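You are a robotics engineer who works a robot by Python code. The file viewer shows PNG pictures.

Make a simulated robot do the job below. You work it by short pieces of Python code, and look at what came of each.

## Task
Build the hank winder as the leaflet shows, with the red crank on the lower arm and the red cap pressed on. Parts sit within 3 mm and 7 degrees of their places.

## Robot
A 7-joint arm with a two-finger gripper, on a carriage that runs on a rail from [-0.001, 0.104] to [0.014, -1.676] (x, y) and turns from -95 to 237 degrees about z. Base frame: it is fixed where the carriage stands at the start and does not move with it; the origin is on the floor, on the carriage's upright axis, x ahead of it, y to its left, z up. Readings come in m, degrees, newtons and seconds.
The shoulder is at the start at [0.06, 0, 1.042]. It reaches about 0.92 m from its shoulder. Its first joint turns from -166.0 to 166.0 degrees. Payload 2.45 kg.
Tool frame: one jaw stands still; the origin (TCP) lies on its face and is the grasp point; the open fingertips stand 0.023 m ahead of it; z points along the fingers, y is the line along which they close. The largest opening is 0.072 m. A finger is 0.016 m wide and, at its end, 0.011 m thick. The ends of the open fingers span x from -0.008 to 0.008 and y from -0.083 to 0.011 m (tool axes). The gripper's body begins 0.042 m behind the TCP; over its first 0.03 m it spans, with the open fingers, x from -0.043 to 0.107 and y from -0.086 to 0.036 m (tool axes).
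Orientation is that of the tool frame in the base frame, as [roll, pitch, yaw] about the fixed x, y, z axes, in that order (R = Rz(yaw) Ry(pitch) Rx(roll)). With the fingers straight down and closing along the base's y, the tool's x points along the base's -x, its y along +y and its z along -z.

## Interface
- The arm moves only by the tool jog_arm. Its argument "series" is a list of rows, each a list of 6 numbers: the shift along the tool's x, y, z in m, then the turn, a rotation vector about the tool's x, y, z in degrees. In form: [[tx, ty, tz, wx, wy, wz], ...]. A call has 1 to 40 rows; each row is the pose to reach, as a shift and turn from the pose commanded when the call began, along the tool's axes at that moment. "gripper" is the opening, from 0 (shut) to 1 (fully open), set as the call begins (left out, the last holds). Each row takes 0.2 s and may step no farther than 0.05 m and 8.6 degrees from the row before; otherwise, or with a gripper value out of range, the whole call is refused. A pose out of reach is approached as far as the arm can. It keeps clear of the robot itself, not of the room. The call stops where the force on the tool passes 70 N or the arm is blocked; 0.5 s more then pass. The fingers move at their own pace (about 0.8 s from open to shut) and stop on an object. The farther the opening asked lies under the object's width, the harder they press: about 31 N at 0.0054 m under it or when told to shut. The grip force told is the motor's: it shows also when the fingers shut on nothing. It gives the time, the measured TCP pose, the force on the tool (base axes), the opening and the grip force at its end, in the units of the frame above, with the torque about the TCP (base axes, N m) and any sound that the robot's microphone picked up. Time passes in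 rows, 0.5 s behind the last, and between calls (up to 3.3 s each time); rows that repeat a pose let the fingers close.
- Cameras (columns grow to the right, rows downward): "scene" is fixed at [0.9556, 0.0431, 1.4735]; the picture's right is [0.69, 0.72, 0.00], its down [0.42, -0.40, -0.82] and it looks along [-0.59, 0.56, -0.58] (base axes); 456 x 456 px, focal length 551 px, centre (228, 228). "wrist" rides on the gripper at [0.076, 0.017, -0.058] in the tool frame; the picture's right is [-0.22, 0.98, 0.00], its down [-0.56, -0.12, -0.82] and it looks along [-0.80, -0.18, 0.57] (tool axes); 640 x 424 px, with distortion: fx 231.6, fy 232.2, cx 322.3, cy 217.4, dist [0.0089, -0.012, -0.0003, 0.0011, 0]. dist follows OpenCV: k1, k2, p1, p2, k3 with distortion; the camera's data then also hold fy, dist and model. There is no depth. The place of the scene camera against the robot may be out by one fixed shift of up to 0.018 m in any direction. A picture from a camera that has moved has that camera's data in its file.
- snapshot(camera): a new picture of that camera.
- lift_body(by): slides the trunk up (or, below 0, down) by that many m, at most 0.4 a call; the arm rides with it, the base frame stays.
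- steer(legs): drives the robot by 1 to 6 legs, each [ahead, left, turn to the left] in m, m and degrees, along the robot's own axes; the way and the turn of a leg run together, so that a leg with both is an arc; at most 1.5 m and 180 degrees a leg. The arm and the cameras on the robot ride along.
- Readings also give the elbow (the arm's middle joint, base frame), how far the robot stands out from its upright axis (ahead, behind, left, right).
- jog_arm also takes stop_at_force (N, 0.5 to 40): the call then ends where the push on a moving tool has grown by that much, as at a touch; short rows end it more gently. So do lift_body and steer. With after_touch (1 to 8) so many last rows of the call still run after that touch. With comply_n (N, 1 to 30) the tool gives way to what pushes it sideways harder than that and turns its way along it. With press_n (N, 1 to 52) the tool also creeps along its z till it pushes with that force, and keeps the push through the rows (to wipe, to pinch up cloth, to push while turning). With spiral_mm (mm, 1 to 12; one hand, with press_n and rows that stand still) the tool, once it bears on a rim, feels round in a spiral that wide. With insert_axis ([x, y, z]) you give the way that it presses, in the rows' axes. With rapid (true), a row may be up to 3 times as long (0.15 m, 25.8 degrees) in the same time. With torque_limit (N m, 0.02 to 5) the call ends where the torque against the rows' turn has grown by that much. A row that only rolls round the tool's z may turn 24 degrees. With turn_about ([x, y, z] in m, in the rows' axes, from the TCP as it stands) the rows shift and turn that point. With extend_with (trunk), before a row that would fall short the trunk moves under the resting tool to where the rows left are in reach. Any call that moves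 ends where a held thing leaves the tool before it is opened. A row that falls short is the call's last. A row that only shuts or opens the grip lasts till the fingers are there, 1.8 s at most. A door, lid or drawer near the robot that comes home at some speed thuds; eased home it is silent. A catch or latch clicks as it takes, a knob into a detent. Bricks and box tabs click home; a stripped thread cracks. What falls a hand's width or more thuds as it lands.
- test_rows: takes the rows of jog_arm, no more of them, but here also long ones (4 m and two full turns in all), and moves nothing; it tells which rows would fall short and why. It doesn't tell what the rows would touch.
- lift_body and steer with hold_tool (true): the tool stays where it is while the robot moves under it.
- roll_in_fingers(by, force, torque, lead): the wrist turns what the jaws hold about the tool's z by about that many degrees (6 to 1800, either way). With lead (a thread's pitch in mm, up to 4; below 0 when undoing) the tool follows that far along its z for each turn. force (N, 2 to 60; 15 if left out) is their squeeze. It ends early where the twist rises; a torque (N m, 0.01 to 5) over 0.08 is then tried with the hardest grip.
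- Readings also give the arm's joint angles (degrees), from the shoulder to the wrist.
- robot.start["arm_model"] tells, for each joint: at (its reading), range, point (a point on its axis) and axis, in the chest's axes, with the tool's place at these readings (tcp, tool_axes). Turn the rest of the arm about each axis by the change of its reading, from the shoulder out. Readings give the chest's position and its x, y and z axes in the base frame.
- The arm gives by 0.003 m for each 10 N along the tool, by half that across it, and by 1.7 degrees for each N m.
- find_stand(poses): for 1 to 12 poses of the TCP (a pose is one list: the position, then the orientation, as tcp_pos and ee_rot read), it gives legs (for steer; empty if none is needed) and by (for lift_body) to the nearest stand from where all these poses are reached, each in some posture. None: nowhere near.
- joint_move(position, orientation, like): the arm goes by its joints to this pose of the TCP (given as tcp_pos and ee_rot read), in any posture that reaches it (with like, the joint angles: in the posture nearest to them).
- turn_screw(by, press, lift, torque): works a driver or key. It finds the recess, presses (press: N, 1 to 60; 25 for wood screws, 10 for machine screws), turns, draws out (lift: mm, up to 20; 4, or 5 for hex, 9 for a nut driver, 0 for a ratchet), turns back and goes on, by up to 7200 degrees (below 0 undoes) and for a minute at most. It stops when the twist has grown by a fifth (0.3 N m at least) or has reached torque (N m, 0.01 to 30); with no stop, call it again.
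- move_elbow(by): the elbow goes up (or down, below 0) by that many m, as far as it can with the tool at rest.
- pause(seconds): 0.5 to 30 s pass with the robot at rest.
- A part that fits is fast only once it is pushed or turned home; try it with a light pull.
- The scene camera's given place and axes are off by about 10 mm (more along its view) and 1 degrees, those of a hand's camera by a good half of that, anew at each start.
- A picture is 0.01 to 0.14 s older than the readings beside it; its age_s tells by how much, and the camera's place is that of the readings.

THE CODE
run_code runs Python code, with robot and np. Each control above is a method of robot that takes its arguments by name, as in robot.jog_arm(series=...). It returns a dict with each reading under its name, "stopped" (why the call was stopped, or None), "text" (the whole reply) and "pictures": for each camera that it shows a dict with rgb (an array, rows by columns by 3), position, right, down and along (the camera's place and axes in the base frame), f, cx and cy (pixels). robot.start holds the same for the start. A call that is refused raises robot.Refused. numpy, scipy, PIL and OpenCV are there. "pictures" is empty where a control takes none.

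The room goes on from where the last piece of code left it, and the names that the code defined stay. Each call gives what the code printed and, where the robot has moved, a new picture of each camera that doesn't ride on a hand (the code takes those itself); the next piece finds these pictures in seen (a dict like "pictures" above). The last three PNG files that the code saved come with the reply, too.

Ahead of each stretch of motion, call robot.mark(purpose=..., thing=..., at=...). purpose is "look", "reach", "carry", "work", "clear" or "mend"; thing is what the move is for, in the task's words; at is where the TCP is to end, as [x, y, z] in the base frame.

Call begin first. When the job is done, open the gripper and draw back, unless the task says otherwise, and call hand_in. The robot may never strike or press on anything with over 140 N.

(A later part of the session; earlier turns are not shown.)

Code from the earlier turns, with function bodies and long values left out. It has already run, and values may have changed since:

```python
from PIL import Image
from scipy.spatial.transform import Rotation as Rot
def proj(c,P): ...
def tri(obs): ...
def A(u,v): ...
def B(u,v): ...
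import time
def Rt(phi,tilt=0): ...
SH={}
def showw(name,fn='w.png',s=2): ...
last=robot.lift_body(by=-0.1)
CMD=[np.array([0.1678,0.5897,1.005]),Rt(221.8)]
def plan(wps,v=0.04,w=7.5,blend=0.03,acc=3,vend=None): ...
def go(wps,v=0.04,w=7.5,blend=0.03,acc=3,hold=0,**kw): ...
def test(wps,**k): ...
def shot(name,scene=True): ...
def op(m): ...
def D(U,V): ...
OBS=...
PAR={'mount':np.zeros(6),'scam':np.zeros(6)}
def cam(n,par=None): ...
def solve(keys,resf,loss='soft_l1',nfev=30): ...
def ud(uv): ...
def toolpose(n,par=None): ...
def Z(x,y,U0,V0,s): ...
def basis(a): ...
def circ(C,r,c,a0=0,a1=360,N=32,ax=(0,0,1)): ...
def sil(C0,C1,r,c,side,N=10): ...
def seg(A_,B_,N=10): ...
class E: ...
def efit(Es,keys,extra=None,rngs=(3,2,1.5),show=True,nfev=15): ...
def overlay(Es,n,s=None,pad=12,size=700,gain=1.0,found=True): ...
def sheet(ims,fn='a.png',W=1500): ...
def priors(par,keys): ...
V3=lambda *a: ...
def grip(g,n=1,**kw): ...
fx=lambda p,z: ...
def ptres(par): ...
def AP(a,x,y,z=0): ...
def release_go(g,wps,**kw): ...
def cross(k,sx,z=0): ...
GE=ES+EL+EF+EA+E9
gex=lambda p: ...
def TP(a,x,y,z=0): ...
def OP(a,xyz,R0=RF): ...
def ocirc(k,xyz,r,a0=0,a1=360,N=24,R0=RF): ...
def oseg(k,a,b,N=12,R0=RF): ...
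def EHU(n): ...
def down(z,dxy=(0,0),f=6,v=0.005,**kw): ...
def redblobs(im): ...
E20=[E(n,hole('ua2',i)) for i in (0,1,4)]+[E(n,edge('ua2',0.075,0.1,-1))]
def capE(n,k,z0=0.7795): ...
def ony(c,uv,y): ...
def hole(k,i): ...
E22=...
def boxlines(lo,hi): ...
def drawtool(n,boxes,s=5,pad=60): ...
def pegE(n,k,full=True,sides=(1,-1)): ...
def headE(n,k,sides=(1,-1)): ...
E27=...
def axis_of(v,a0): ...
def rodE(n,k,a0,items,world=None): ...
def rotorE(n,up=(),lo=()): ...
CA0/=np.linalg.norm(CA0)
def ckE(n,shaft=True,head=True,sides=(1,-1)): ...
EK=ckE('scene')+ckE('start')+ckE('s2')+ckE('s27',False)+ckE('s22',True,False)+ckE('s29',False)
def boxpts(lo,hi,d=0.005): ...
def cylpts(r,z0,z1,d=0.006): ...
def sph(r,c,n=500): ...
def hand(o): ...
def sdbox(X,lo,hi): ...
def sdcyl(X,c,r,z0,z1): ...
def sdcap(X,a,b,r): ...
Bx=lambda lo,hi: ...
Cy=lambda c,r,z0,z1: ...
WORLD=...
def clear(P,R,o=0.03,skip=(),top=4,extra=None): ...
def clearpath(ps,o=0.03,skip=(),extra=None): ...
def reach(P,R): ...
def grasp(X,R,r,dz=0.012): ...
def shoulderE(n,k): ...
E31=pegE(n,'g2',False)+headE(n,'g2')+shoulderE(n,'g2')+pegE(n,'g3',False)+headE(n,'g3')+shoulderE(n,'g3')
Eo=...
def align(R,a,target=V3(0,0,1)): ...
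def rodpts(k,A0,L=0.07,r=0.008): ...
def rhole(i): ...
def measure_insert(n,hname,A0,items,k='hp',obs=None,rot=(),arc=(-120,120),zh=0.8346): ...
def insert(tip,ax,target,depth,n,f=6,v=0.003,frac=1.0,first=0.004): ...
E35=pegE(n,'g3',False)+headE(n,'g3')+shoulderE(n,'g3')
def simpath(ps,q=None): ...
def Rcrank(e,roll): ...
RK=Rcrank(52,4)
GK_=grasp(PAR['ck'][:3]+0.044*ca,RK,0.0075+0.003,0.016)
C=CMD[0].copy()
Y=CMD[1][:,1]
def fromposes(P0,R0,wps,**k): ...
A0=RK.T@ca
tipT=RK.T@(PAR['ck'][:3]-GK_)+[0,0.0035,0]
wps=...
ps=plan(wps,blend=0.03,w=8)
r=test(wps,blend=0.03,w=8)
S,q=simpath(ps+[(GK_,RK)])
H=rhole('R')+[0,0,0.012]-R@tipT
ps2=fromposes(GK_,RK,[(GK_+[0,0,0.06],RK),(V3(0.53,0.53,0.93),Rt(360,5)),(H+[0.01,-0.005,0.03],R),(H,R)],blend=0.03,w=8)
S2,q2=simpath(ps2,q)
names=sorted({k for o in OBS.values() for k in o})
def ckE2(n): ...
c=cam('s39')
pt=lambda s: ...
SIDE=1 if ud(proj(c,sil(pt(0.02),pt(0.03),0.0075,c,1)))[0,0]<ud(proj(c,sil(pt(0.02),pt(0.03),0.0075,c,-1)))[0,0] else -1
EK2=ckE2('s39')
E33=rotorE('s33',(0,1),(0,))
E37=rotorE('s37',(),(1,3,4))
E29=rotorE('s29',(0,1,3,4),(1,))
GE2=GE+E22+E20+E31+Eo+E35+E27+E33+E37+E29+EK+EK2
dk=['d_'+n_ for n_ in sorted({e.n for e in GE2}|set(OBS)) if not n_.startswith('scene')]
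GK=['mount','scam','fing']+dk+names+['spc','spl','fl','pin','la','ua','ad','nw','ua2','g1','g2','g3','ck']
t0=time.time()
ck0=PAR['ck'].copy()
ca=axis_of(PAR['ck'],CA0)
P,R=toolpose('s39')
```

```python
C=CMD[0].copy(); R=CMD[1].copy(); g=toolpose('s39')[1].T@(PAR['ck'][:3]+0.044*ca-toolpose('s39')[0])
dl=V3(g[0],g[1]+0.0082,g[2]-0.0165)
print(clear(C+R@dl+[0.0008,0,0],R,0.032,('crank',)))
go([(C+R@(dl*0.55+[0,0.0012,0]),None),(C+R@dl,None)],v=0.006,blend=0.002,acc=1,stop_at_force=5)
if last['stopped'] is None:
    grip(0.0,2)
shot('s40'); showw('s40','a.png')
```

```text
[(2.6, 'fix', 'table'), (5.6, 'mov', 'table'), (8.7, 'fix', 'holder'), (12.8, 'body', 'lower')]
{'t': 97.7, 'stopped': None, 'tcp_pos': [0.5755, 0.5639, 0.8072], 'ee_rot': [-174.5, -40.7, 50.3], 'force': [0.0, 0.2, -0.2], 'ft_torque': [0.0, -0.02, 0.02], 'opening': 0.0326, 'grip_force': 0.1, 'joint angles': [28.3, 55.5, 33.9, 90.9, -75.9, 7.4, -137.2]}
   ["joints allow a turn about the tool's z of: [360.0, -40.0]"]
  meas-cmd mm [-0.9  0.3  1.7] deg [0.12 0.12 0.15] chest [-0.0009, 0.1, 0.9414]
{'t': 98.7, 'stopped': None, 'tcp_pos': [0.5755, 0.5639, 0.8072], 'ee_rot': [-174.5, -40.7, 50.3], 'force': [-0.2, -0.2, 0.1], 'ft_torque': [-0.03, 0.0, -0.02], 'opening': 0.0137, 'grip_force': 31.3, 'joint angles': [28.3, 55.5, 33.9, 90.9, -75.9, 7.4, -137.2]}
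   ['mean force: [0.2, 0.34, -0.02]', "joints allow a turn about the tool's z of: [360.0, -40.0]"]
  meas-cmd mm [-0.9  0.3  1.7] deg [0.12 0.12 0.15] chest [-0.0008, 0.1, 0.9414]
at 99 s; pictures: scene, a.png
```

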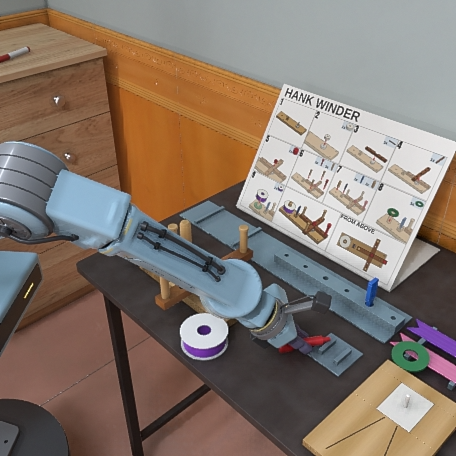

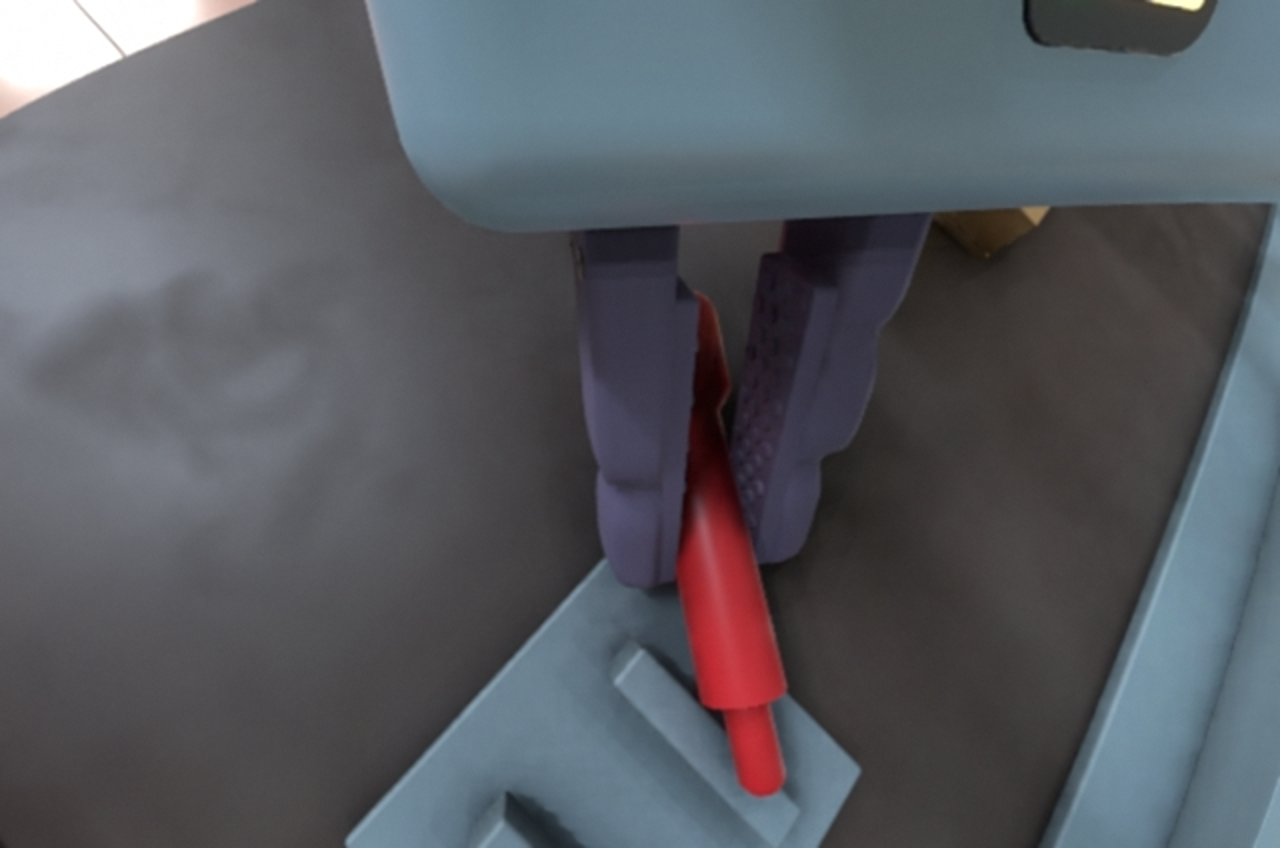

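```python
PAR['d_s40']=np.zeros(6); OBS['s40']=dict(plc=D(345,841),plb=D(861,770),bc=D(1050,207))
del OBS['s40']['bc']
solve(['d_s40'],lambda p:np.r_[ptres(p),priors(p,['d_s40'])]); print(PAR['d_s40'])
P,R=toolpose('s40'); A0=R.T@ca; A0[1]=0; A0/=np.linalg.norm(A0); t_=R.T@(PAR['ck'][:3]-P); print(t_,R.T@ca)
PAR['hk']=np.r_[t_[0],-0.00685,t_[2],0,0]; h0=PAR['hk'].copy()
kitems=[('sil',0.015,0.034,0.0075,1),('sil',0.015,0.034,0.0075,-1),('arc',0.0133,0.0075,-75,75),('sil',0.003,0.011,0.004,1,dict(rng=2)),('sil',0.003,0.011,0.004,-1,dict(rng=2))]
EHk=rodE('tool:s40','hk',A0,kitems)
e1,e2,_=basis(A0)
efit(EHk,['hk'],extra=lambda p:np.r_[(p['hk'][:3]-h0[:3])@e1/0.0006,p['hk'][3:]/0.01,(p['hk'][:3]+0.044*axis_of(p['hk'],A0))[1]/0.0003+0.00685/0.0003],rngs=(4,3,2)); print(h0,e1,e2)
sheet([overlay(EHk,'tool:s40',size=700,gain=1.2,pad=25)],'b.png')
del WORLD['crank']
R=align(Rt(315,52),axis_of(PAR['hk'],A0)); H=rhole('R')+[0,0,0.007]-R@PAR['hk'][:3]
C=CMD[0].copy()
wps=[(C+[0.002,0,0.05],None),(V3(0.535,0.535,0.915),Rt(362,5)),(H+[0.012,-0.006,0.028],R),(H,R)]
ps=plan(wps,blend=0.025,w=7.5); print(clearpath(ps,0.014,extra=rodpts('hk',A0,0.089,0.0115))); r=test(wps,blend=0.025,w=7.5); print(simpath(ps)[0][::4])
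```

```text
[-0.     -0.0001 -0.0019 -0.0008  0.      0.0005]
[ 0.0358 -0.0077  0.0424] [-0.7931 -0.0054 -0.6091]
px rms {'tool:s40': 0.22}
hk [34.81 -7.14 42.42  2.87  7.74] +- [0.19 0.14 0.39 9.12 3.95]
[ 0.0358 -0.0069  0.0424  0.      0.    ] [-0.6091  0.      0.7931] [0. 1. 0.]
[((2.5, 0), ('held', 'holder')), ((6.9, 0), ('held', 'table')), ((7.1, 21), ('held', 'lower')), ((9.2, 0), ('fix', 'table')), ((11.0, 0), ('mov', 'table')), ((12.3, 0), ('fix', 'holder'))]
22 every row is in reach
[[  30.   55.   38.   91.  -75.   11. -141.    0.]
 [  32.   52.   47.   85.  -64.   40. -152.    0.]
 [  25.   52.   43.   73.  -56.   71. -153.    0.]
 [  24.   54.   41.   64.  -48.   93. -149.    0.]
 [  33.   56.   48.   70.  -29.   88. -135.    0.]
 [  41.   58.   53.   82.  -10.   73. -122.    0.]]
at 99 s; pictures: scene, b.png
```

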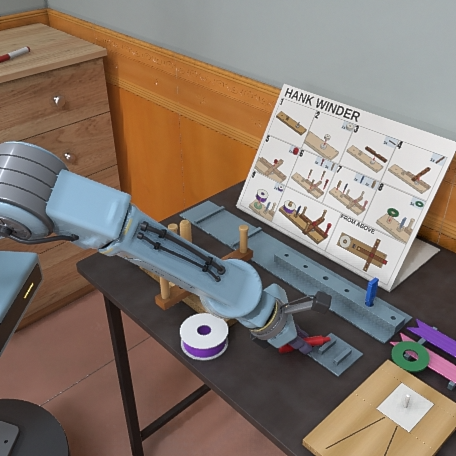

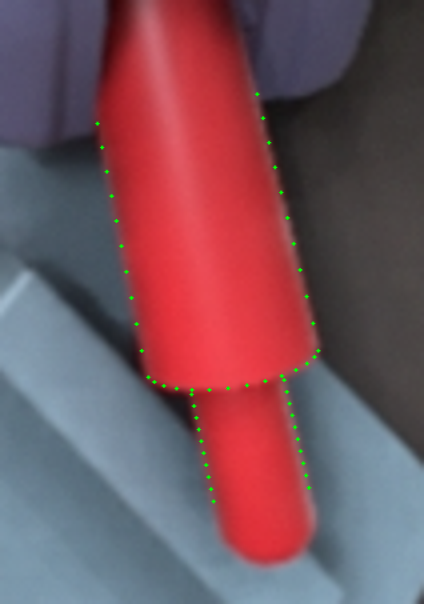

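```python
robot.mark(purpose='carry',thing='red crank',at=list(H-[0,0,0.0205]))
go(wps,blend=0.025,w=7.5)
shot('s41'); showw('s41','a.png')
```

```text
{'t': 103.6, 'stopped': None, 'tcp_pos': [0.4598, 0.5337, 0.8953], 'ee_rot': [179.6, 52.6, -45.4], 'force': [0.2, 0.3, -0.7], 'ft_torque': [-0.01, -0.01, 0.01], 'opening': 0.0137, 'grip_force': 30.6, 'joint angles': [41.1, 59.0, 52.9, 83.6, -9.1, 70.4, -121.7]}
   ["joints allow a turn about the tool's z of: [360.0, -80.0]"]
  meas-cmd mm [-0.9  1.1 -0.2] deg [ 0.11 -0.17 -0.08] chest [-0.0009, 0.1, 0.9416]
at 104 s; pictures: scene, a.png
```

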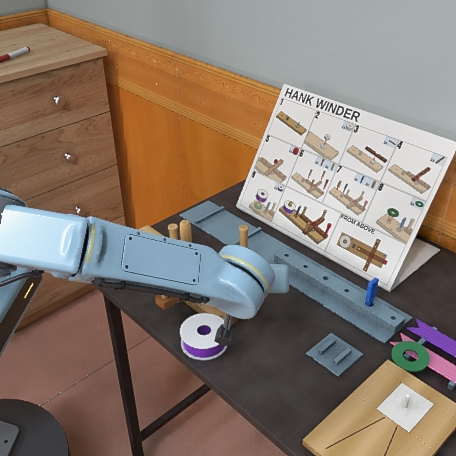

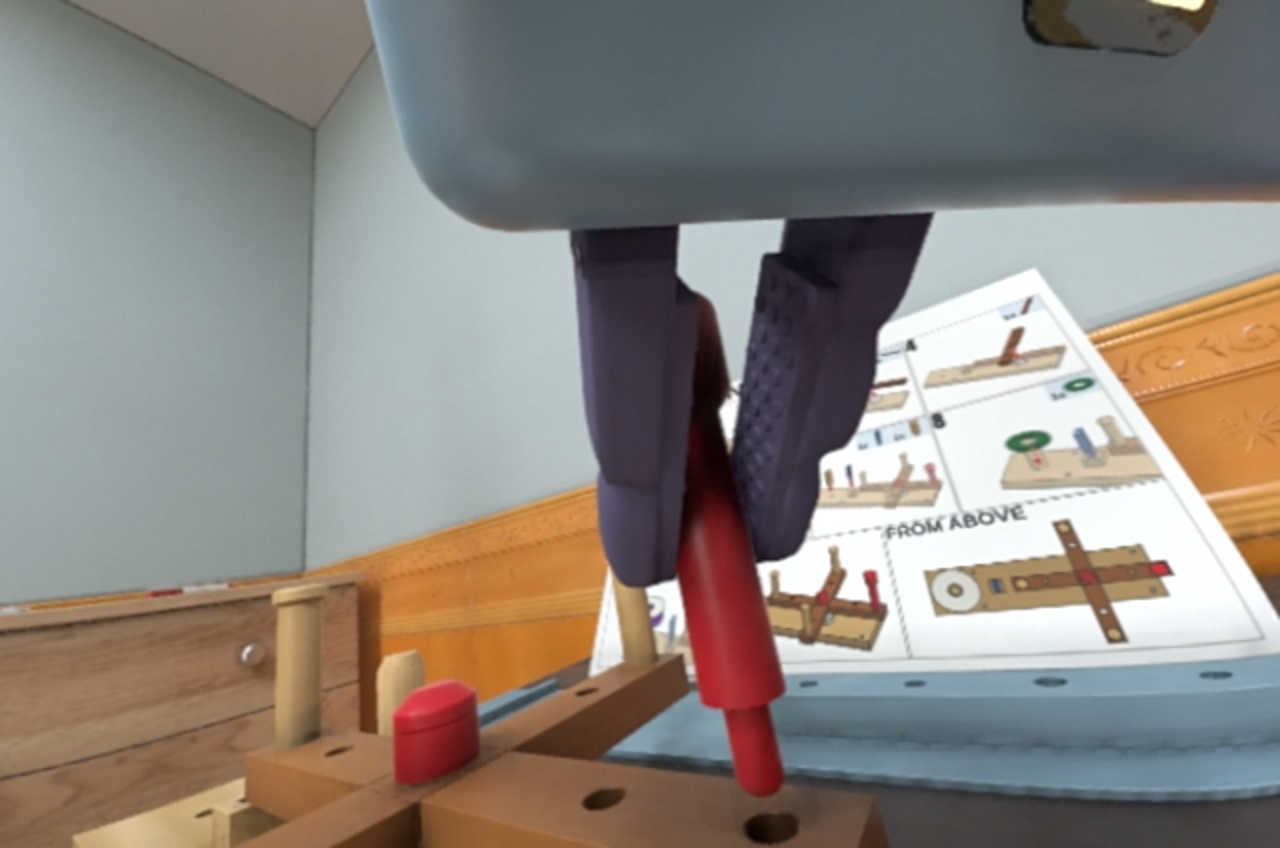

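```python
n='s41'
rot=rotorE(n,(3,),(1,3,4))+[E(n,lambda p,c:seg(AP(p['ua2'],0.013,-0.02),AP(p['ua2'],0.013,-0.078))),E(n,lambda p,c:seg(AP(p['ua2'],0.013,-0.1),AP(p['ua2'],0.013,-0.108),5)),E(n,lambda p,c:seg(AP(p['ua2'],-0.013,-0.02),AP(p['ua2'],-0.013,-0.05)),rng=2),E(n,lambda p,c:seg(AP(p['ua2'],0.0,-0.11),AP(p['ua2'],0.011,-0.11),6),rng=2)]
hk0=PAR['hk'].copy()
tip,ax=measure_insert(n,'R',A0,kitems,k='hk',obs=dict(R1=D(809,683),R2=D(916,683),R3=D(1050,681)),rot=rot,arc=(0,360),zh=PAR['ua2'][2])
P,R=toolpose(n); print('tip with earlier in-hand fit',P+R@hk0[:3])
sheet([overlay(rot,n,size=1400,gain=1.3)],'a.png')
```

```text
px rms {'s41': 0.51}
d_s41 [ 0.27  0.04  0.2  -1.85  1.15  1.19] +- [0.34 0.32 0.27 1.4  1.04 1.79]
ua2 [ 360.15  546.22  835.05 1577.56] +- [0.33 0.27 0.23 2.93]
px rms {'s41': 0.49}
ho [456.27 546.74 835.07] +- [0.13 0.22 0.1 ]
px rms {'tool:s41': 0.23}
hk [34.33 -7.37 43.85 -1.48  5.51] +- [ 0.3   0.18  0.49 18.08  6.37]
tip [0.4558 0.5478 0.8411] hole seen [0.4563 0.5467 0.8351] hole model [0.4561 0.5469 0.835 ] axis [ 0.0032 -0.0008  1.    ] est-cmd [ 0.      0.0004 -0.0005]
tip with earlier in-hand fit [0.4566 0.5467 0.8416]
at 104 s; pictures: b.png, a.png
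```

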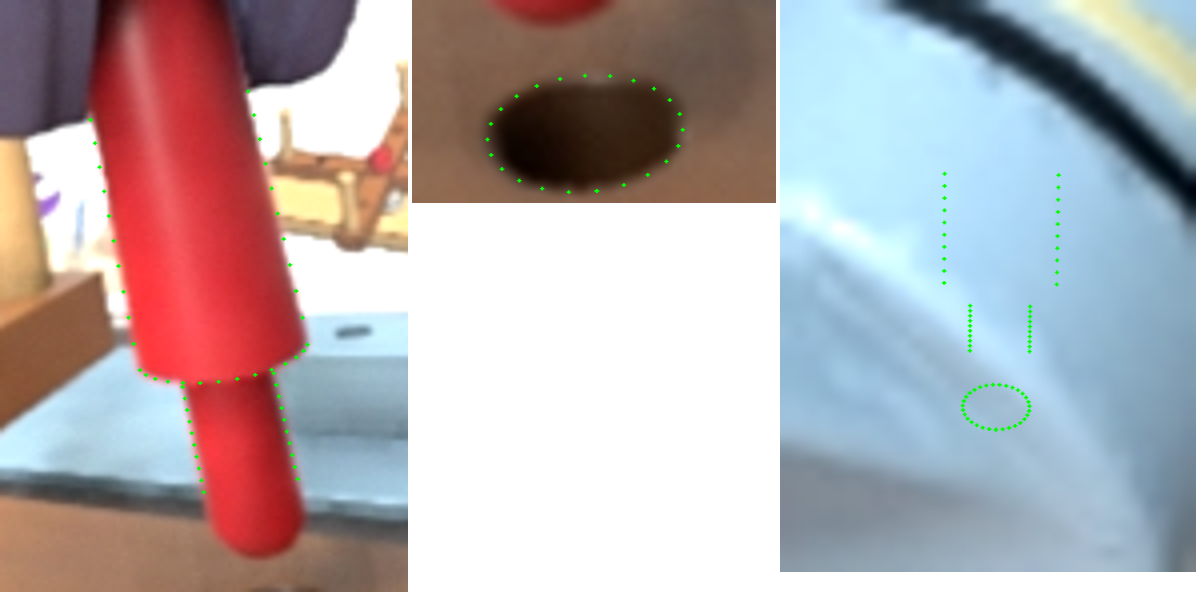

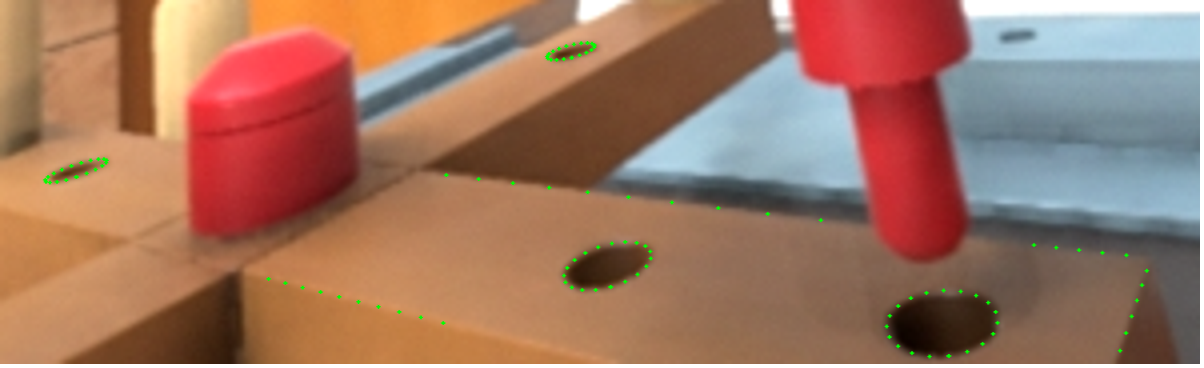

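```python
tip=V3(0.4564,0.5470,0.8415)
insert(tip,ax,V3(0.4562,0.5468,0.835),0.0133+0.0004,'s41',frac=0.0,f=5,v=0.0025,first=0.003)
shot('s42'); showw('s42','a.png')
```

```text
{'t': 105.7, 'stopped': None, 'tcp_pos': [0.4589, 0.5332, 0.8752], 'ee_rot': [179.6, 52.6, -45.3], 'force': [0.1, -0.2, 0.0], 'ft_torque': [0.02, 0.02, 0.04], 'opening': 0.0137, 'grip_force': 30.5, 'joint angles': [40.9, 60.7, 52.3, 84.1, -9.1, 68.5, -122.2]}
   ["joints allow a turn about the tool's z of: [360.0, -80.0]"]
  meas-cmd mm [-1.6  0.8 -0.1] deg [ 0.11 -0.17  0.02] chest [-0.0008, 0.1, 0.9415]
planned end z 0.8753381832501366
at 106 s; pictures: scene, a.png
```

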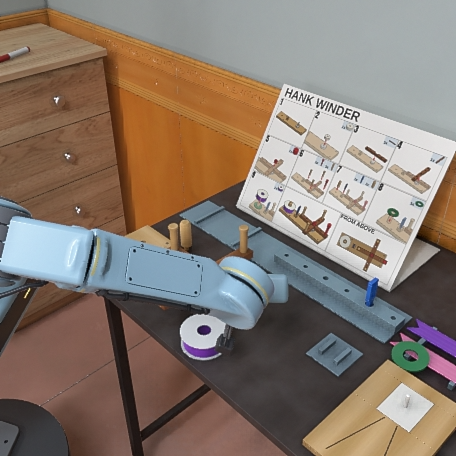

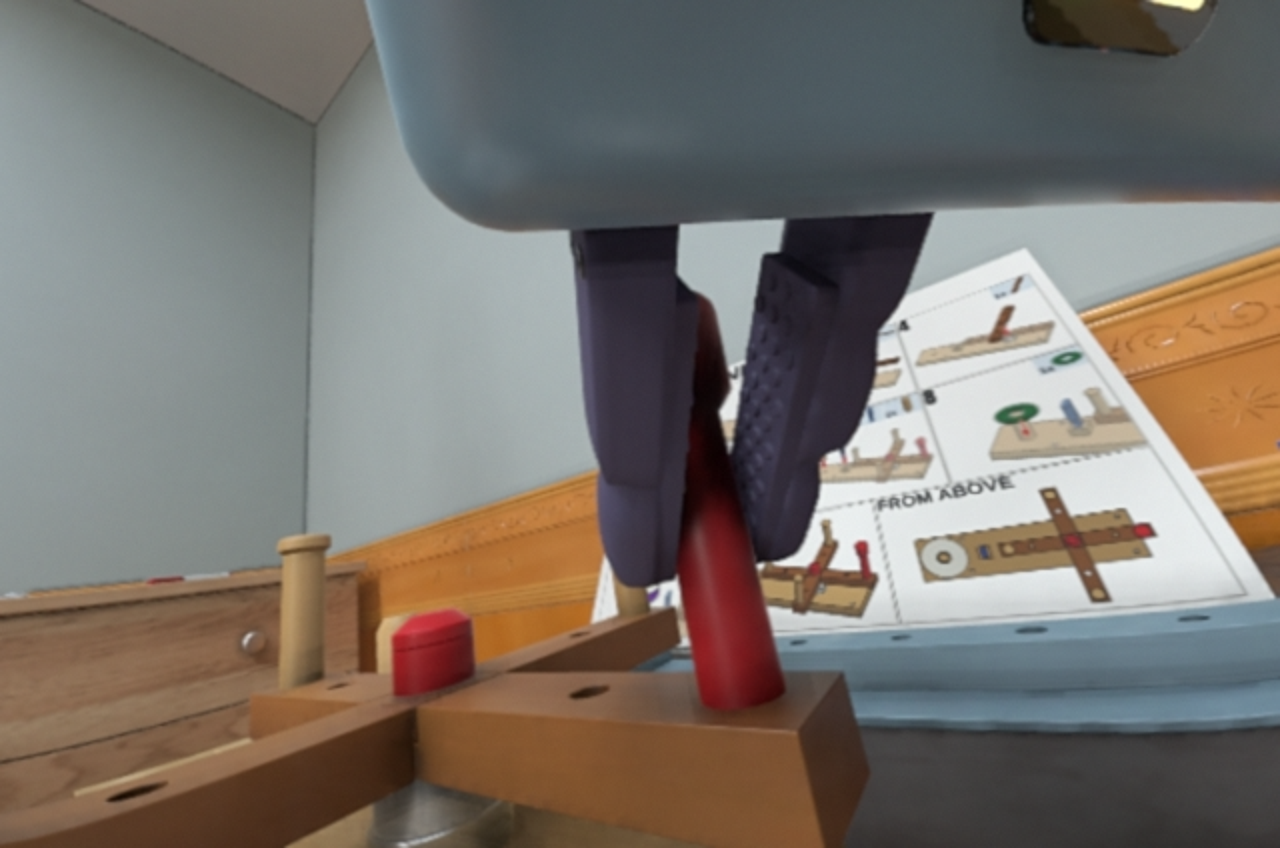

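```python
def zw(n,U0,V0,U1,V1,s,gain=1.3):
    im=Image.fromarray(np.clip(SH[n]['w']['rgb']*float(gain),0,255).astype(np.uint8)).rotate(180).crop((U0//2,V0//2,U1//2,V1//2)); return np.array(im.resize((im.width*2*s,im.height*2*s),Image.BICUBIC))
sheet([zw('s28',150,230,330,430,4),zw('s31',500,470,660,690,4)],'a.png')
sheet([zw('s15',950,220,1070,360,5),zw('s27',210,320,370,500,4)],'b.png')
sheet([zw('s2',740,690,850,800,6),zw('s38',200,650,340,790,5),zw('s1',715,760,805,848,6),zw('s37',210,700,350,840,5)],'c.png')
```

```text
at 106 s; pictures: a.png, b.png, c.png
```

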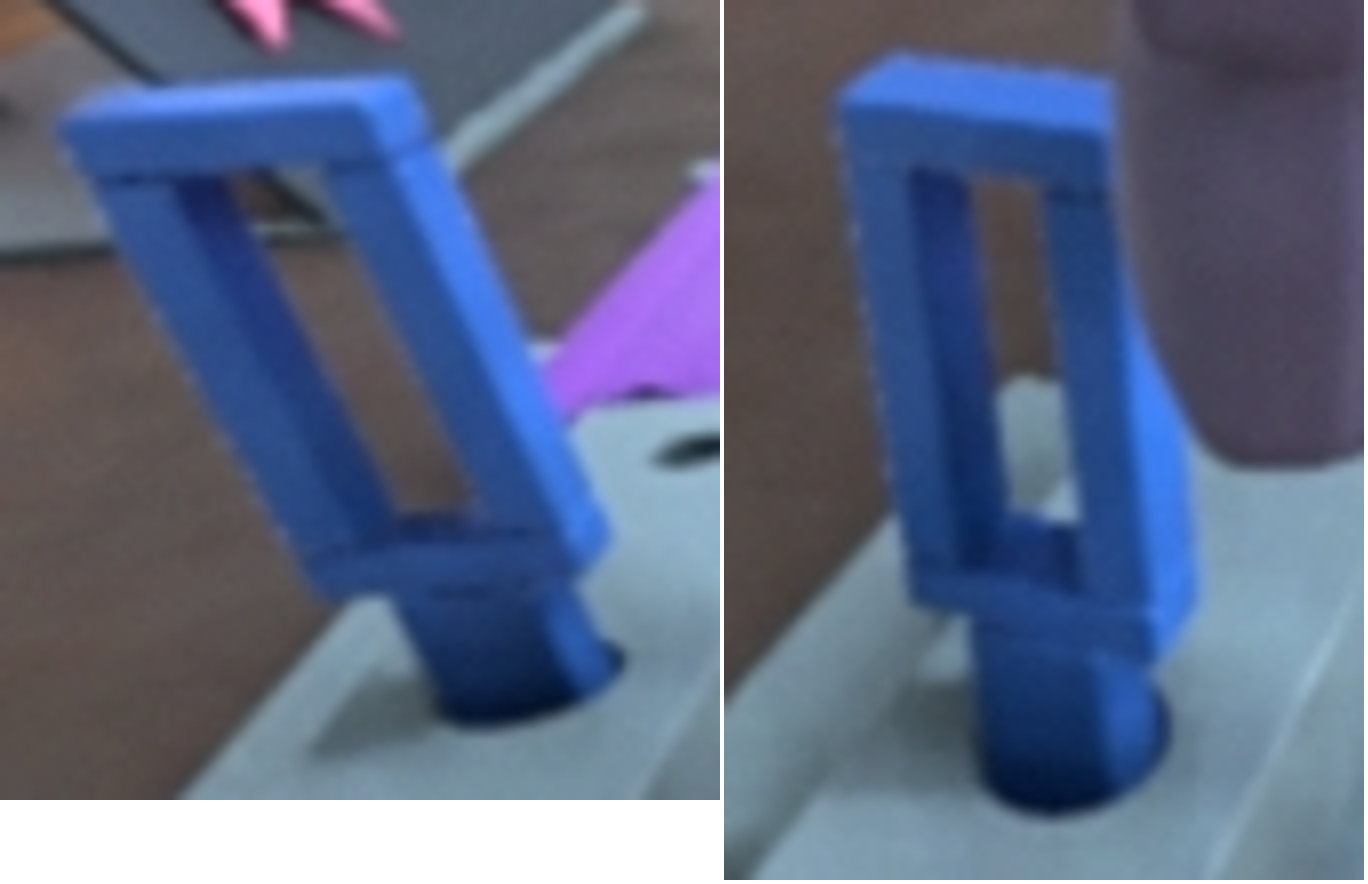

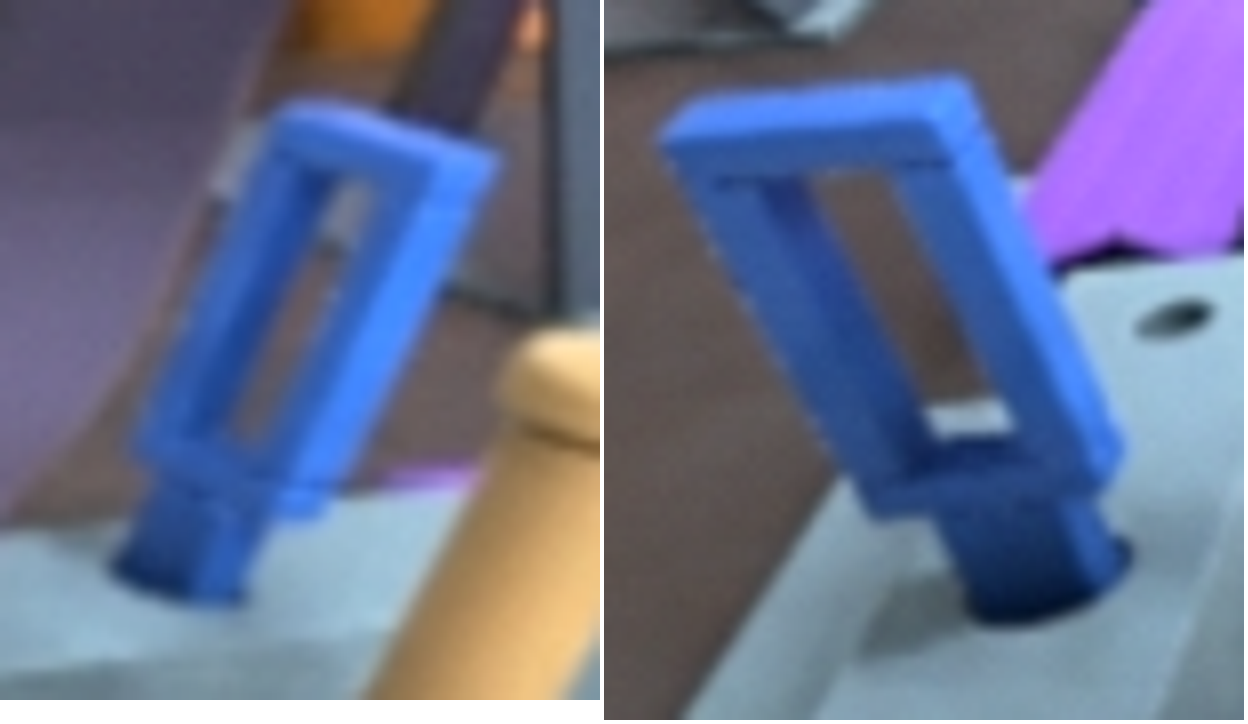

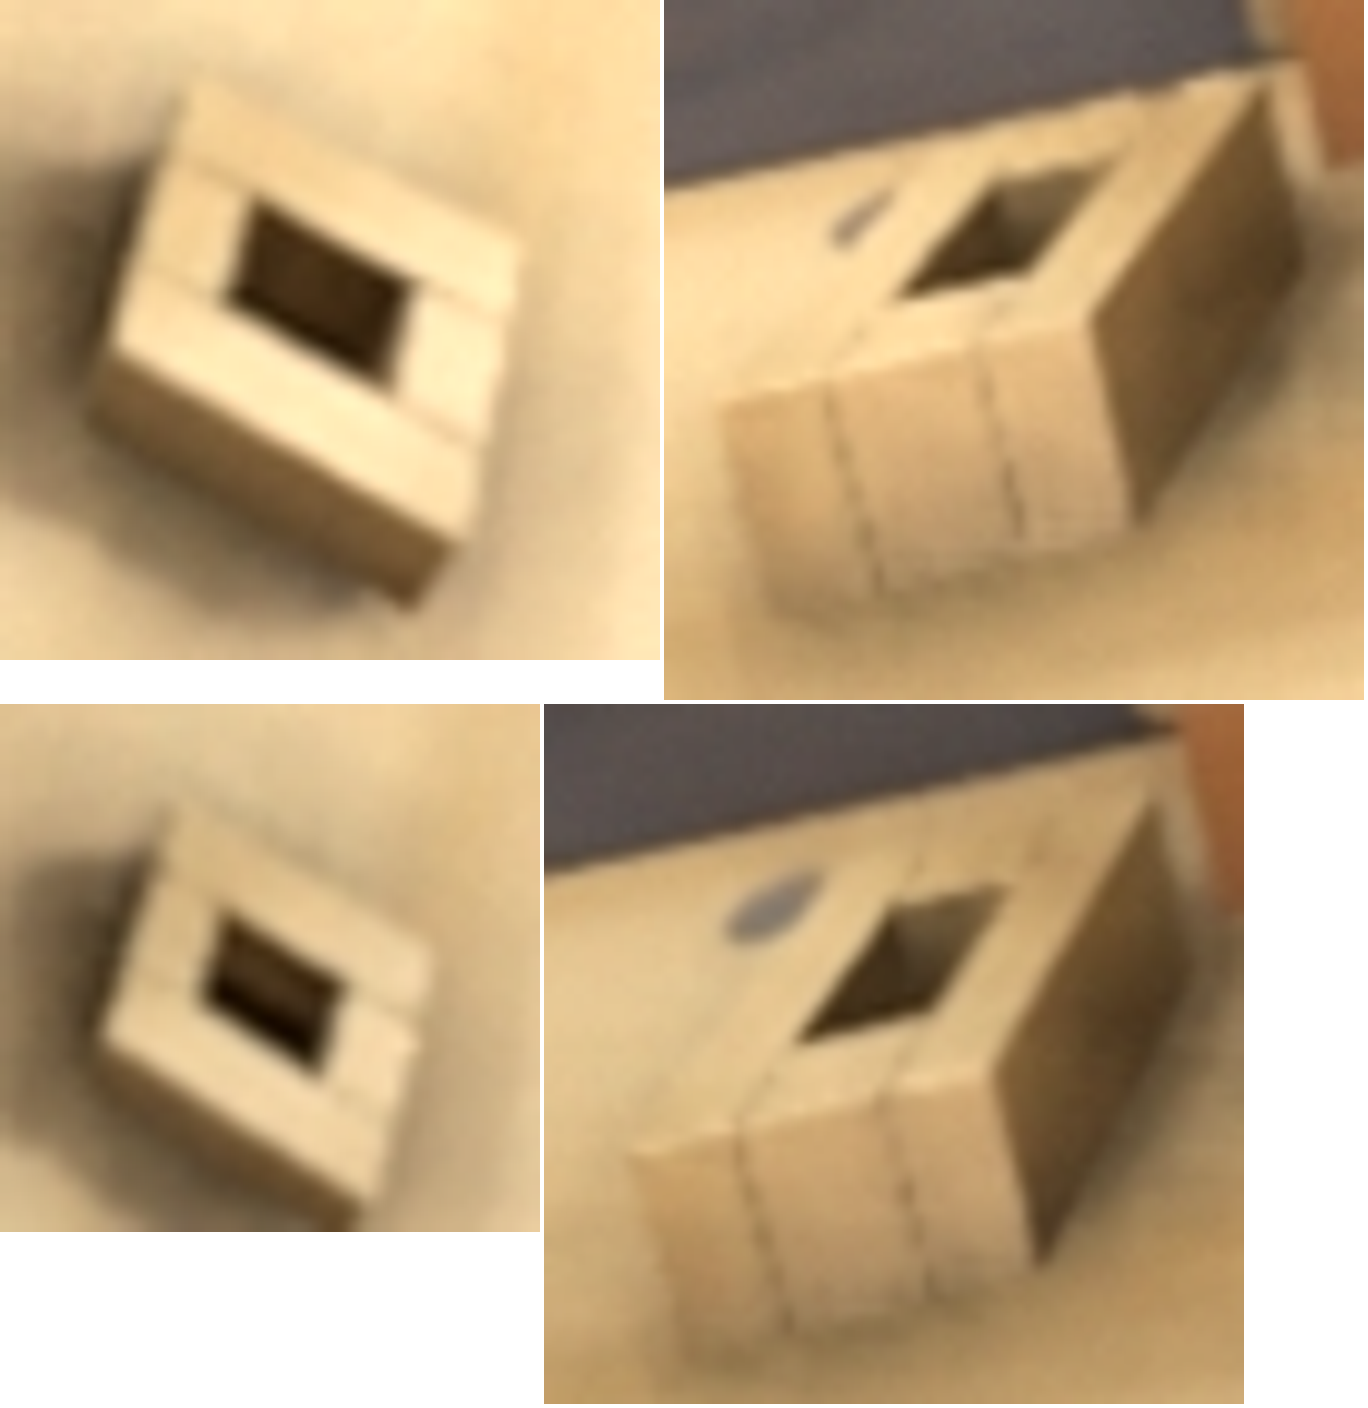

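```python
PAR.setdefault('d_s38',np.zeros(6))
OBS['s38']=dict(spool=D(1051,713),plc=D(1137,526),b2a=D(1050,470),plb=D(944,515),SCc=D(873,649))
del OBS['s38']['SCc']
efit(rotorE('s38',(),(1,4)),['d_s38'],extra=ptres,rngs=(3,2))
g28=lambda x,y:(cam('s28'),*Z(x,y,150,230,4)); g31=lambda x,y:(cam('s31'),*Z(x-724,y,500,470,4)); g15=lambda x,y:(cam('s15'),*Z(x,y,950,220,5)); g27=lambda x,y:(cam('s27'),*Z(x-604,y,210,320,4))
print('TL',tri([g28(58,125),g31(838,100),g15(278,115),g27(660,138)]))
print('TR',tri([g28(362,100),g15(437,158),g27(928,118)]))
print('TRb',tri([g28(410,75),g15(503,152),g27(965,77)]))
print('BL',tri([g28(322,598),g31(912,603),g15(130,462),g27(872,520)]))
print('BR',tri([g28(575,580),g31(1152,662),g15(282,520),g27(1098,497)]))
print('tenL',tri([g28(390,600),g31(972,622),g27(932,517)])); print('tenR',tri([g28(545,597),g31(1095,652),g27(1062,508),g15(232,507)]))
b2=lambda x,y:(cam('s2'),*Z(x,y,740,690,6)); b38=lambda x,y:(cam('s38'),*Z(x-664,y,200,650,5)); b1=lambda x,y:(cam('s1'),*Z(x,y-704,714,760,6)); b37=lambda x,y:(cam('s37'),*Z(x-544,y-704,210,700,5))
for nm,o in [('++',[b2(252,192),b38(1122,158),b1(222,908),b37(1012,885)]),('+-',[b2(416,281),b38(1030,273),b1(350,985),b37(933,1010)]),('--',[b2(393,397),b38(890,301),b1(322,1082),b37(792,1047)]),('-+',[b2(220,305),b38(997,177),b1(196,1000),b37(888,907)])]: print(nm,tri(o))
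print('spindle hole',tri([(cam('s37'),*D(85,834)),(cam('s38'),*D(62,780)),(cam('scene'),*A(301,398))]))
```

```text
px rms {'s38': 0.29}
d_s38 [-0.48 -0.04  0.42  0.34  0.37  0.56] +- [0.27 0.26 0.23 1.8  1.19 1.3 ]
TL (array([0.5978, 0.7406, 0.8549]), [0.0002, 0.0002, 0.0003, 0.0001])
TR (array([0.5944, 0.7178, 0.8565]), [0.0002, 0.0003, 0.0002])
TRb (array([0.6031, 0.7179, 0.8563]), [0.0005, 0.0007, 0.0002])
BL (array([0.5972, 0.74  , 0.8127]), [0.0004, 0.0003, 0.0007, 0.0003])
BR (array([0.5965, 0.7189, 0.8133]), [0.001, 0.0001, 0.0019, 0.0008])
tenL (array([0.5974, 0.7352, 0.8118]), [0.0002, 0.0003, 0.0002])
tenR (array([0.5954, 0.7226, 0.813 ]), [0.0015, 0.0008, 0.0004, 0.0011])
++ (array([0.2289, 0.5515, 0.8131]), [0.0005, 0.0005, 0.0004, 0.0004])
+- (array([0.2292, 0.5389, 0.8134]), [0.0002, 0.0004, 0.0001, 0.0002])
-- (array([0.2206, 0.5389, 0.8134]), [0.0001, 0.0003, 0.0003, 0.0002])
-+ (array([0.2204, 0.5516, 0.8133]), [0.0003, 0.0002, 0.0005, 0.0003])
spindle hole (array([0.1565, 0.5441, 0.7976]), [0.0004, 0.0006, 0.0003])
at 106 s; pictures: none, as the robot has not moved
```

```python
WORLD['crankU']=lambda X:np.minimum(sdcyl(X,rhole('R'),0.0075,0.835,0.89),sdcyl(X,rhole('R'),0.012,0.886,0.912))
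SLOT=V3(0.2248,0.5452,0.8133); GC=V3(0.6003,0.7288,0.8125)
WORLD['guide']=Bx([0.595,0.718,0.8],[0.605,0.74,0.8565])
for phi,t in ((264,45),(264,42),(258,42)):
    RG=Rt(phi,t); GG=grasp(GC+[0,0,0.033],RG,0.004+0.001,0.010)
    print(phi,t,reach(GG,RG),clear(GG,RG,0.025,('guide',)))
    R=Rt(270.4,t); H=grasp(SLOT+[0,0,0.033],R,0.0035,0.010); print('  place',reach(H,R),clear(H,R,0.013,('guide',),5))
RG=Rt(264,44); GG=grasp(GC+[0,0,0.033],RG,0.004+0.004,0.010)
C=CMD[0].copy(); Rc_=CMD[1].copy()
wps=[(C+0.004*Rc_[:,1]-0.004*Rc_[:,2],None),(C+0.005*Rc_[:,1]-0.04*Rc_[:,2],None),(V3(0.56,0.57,0.915),Rt(290,48)),(GG-0.06*RG[:,2],RG),(GG-0.036*RG[:,2],RG)]
ps=plan(wps,blend=0.02); print(clearpath(ps,0.028)); r=test(wps,blend=0.02); S,q=simpath(ps+[(GG,RG)]); print(S[::4],S[-1])
R=Rt(270.4,44); H=grasp(SLOT+[0,0,0.033],R,0.0035,0.010)
ps2=fromposes(GG,RG,[(GG+[0,0,0.05],RG),(GG+[-0.03,-0.03,0.16],RG),(H+[0,0,0.16],R),(H+[0,0,0.04],R),(H,R)],blend=0.03); S2,q2=simpath(ps2,q); print(S2[::3],S2[-1])
```

```text
264 45 0.705 [(20.0, 'cam', 'holder'), (27.1, 'cam', 'table'), (29.7, 'fix', 'rack'), (29.7, 'mov', 'rack')]
  place 0.326 [(4.9, 'mov', 'pegL'), (5.7, 'mov', 'lower'), (13.9, 'body', 'pegL'), (16.5, 'fix', 'block'), (16.6, 'mov', 'block')]
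264 42 0.711 [(25.0, 'cam', 'holder'), (29.5, 'fix', 'rack'), (29.5, 'mov', 'rack'), (33.0, 'cam', 'table')]
  place 0.333 [(4.9, 'mov', 'pegL'), (5.7, 'mov', 'lower'), (12.2, 'body', 'pegL'), (16.3, 'fix', 'block'), (16.4, 'mov', 'block')]
258 42 0.702 [(29.5, 'fix', 'rack'), (29.5, 'mov', 'rack'), (32.6, 'cam', 'holder'), (33.0, 'cam', 'table')]
  place 0.333 [(4.9, 'mov', 'pegL'), (5.7, 'mov', 'lower'), (12.2, 'body', 'pegL'), (16.3, 'fix', 'block'), (16.4, 'mov', 'block')]
[((1.8, 0), ('fix', 'crankU')), ((8.1, 0), ('mov', 'crankU')), ((8.2, 10), ('fix', 'guide')), ((16.3, 10), ('mov', 'guide')), ((23.2, 0), ('mov', 'lower')), ((23.4, 0), ('fix', 'lower'))]
11 every row is in reach
[[  42.   60.   53.   84.  -10.   70. -123.    0.]
 [  37.   58.   47.   72.   -4.   63. -107.    0.]
 [  18.   60.   31.   59.    2.   42.  -73.    0.]] [ 10.  69.  26.  45.   1.  44. -68.   0.]
[[ 10.  68.  26.  44.   0.  46. -68.   0.]
 [ 11.  57.  25.  49.  -1.  51. -65.   0.]
 [ 16.  42.  29.  73.   5.  41. -63.   0.]
 [ 24.  29.  39. 100.  16.  26. -65.   0.]
 [ 37.  19.  57. 120.  29.  16. -69.   0.]
 [ 46.  22.  73. 134.  42.  -1. -72.   0.]
 [ 36.  44.  67. 140.  41. -29. -68.   0.]] [ 35.  47.  66. 140.  40. -31. -68.   0.]
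at 106 s; pictures: scene
```

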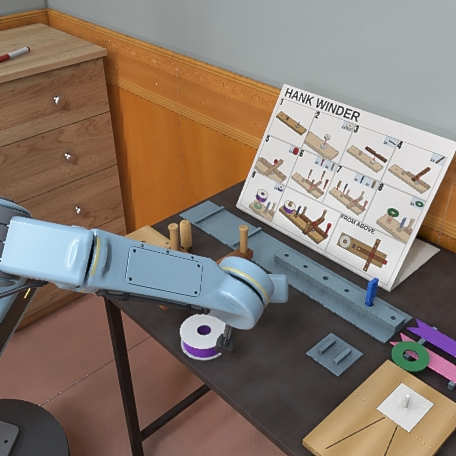

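```python
robot.mark(purpose='reach',thing='blue guide',at=list(GG))
release_go(op(0.028),wps,blend=0.02)
shot('s43'); showw('s43','a.png')
```

```text
{'t': 108.8, 'stopped': None, 'tcp_pos': [0.5881, 0.6984, 0.8791], 'ee_rot': [179.8, 43.8, -96.0], 'force': [-0.6, 0.4, 0.5], 'ft_torque': [0.0, 0.0, 0.0], 'opening': 0.0277, 'grip_force': 0.1, 'joint angles': [13.4, 63.4, 27.9, 52.7, 1.3, 42.3, -68.3]}
   ["joints allow a turn about the tool's z of: [270.0, -130.0]"]
  meas-cmd mm [-0.9  0.5  0.5] deg [-0.18  0.16  0.14] chest [-0.0009, 0.0999, 0.9416]
at 109 s; pictures: scene, a.png
```

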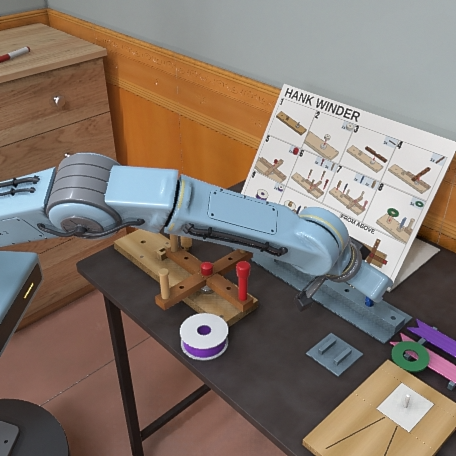

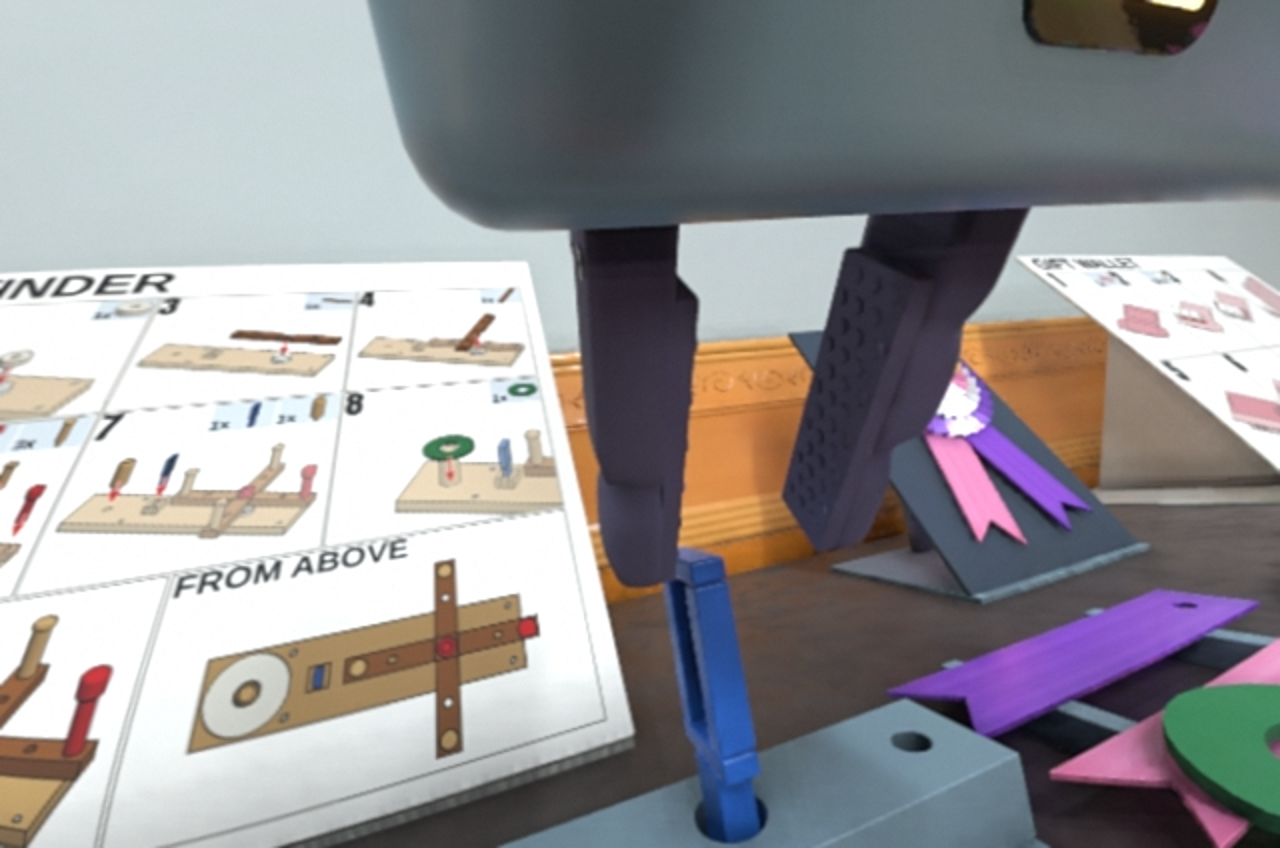

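```python
I3=np.eye(3)
PAR['gd']=V3(0.004,0.011,0.044,0.006,0.0038)
PAR['gw']=np.r_[GC,0,0,np.radians(-6)]
def gseg(k,fa,fb,R0=I3,N=10): return lambda p,c:seg(OP(p[k],fa(p['gd']),R0),OP(p[k],fb(p['gd']),R0),N)
def gv(k,sx,sy,z0=0.003,z1=0.04,R0=I3): return gseg(k,lambda d:(sx*d[0],sy*d[1],z0),lambda d:(sx*d[0],sy*d[1],z1),R0)
def gt(k,sx,sy,z0=-0.009,z1=-0.003,R0=I3): return gseg(k,lambda d:(sx*d[4],sy*d[3],z0),lambda d:(sx*d[4],sy*d[3],z1),R0,6)
def gtop(k,sx,R0=I3): return gseg(k,lambda d:(sx*d[0],-0.009,d[2]),lambda d:(sx*d[0],0.009,d[2]),R0)
def gbot(k,sy,R0=I3): return gseg(k,lambda d:(-0.003,sy*d[1],0),lambda d:(0.003,sy*d[1],0),R0,6)
EGd=[]
for n in ['s28','s27','s15','s19','s43','s31']:
    PAR.setdefault('d_'+n,np.zeros(6))
    EGd+=[E(n,gv('gw',-1,1,z1=0.035 if n=='s43' else 0.04)),E(n,gv('gw',1,-1,z1=0.015 if n=='s31' else 0.04)),E(n,gv('gw',-1,-1,z1=0.025 if n=='s31' else 0.04),rng=2,thr=2),E(n,gt('gw',-1,1),rng=2),E(n,gt('gw',1,-1),rng=2)]
    if n!='s31': EGd+=[E(n,gtop('gw',1))]
EGd+=[E('s43',gbot('gw',-1),rng=2),E('s43',gt('gw',-1,-1),rng=2,thr=2)]
OBS['s43']=dict(R6=D(912,741)); OBS['s28']=dict(R6=D(324,342),R3=D(111,658),plb=D(534,432)); OBS['s27']['R6']=D(352,399); OBS['s35']['R6']=D(192,821); OBS['scene']['R6']=B(920,466)
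PAR['R6']=tri([(cam(n_),*o['R6']) for n_,o in OBS.items() if 'R6' in o])[0]
efit(EGd,['gw','gd','d_s43','d_s28','R6'],extra=ptres,rngs=(4,3,2))
print(np.degrees(PAR['gw'][3:]))
P,R=toolpose('s43'); Rg=Rot.from_rotvec(PAR['gw'][3:]).as_matrix(); g=R.T@(OP(PAR['gw'],(0,0,0.033),I3)-P); print('grasp pt in tool',g,'guide x in tool',R.T@Rg[:,0],'est-cmd',P-CMD[0])
sheet([overlay(EGd,n,size=650,gain=1.3) for n in ['s43','s28','s31']],'b.png')
```

```text
px rms {'s19': 0.57, 's43': 0.62, 's27': 0.43, 's31': 0.5, 's15': 0.33, 's28': 0.23}
gw [599.82 729.06 812.35 -10.51  11.1  -52.72] +- [0.26 0.17 0.36 4.12 4.53 7.  ]
gd [ 3.5  11.16 43.8   5.75  3.84] +- [0.05 0.07 0.33 0.12 0.08]
d_s43 [ 0.31 -0.2  -0.62 -0.67 -0.22  0.6 ] +- [0.28 0.47 0.21 2.19 2.02 2.16]
d_s28 [ 0.23 -0.21  0.14 -0.93 -0.83 -0.57] +- [0.27 0.26 0.31 1.82 1.78 1.55]
R6 [649.07 728.49 801.5 ] +- [0.26 0.45 0.38]
[-0.6023  0.6357 -3.0208]
grasp pt in tool [-0.0005 -0.0085  0.0459] guide x in tool [-0.0289 -0.9988  0.0401] est-cmd [-0.0004  0.0004 -0.0004]
at 109 s; pictures: b.png
```

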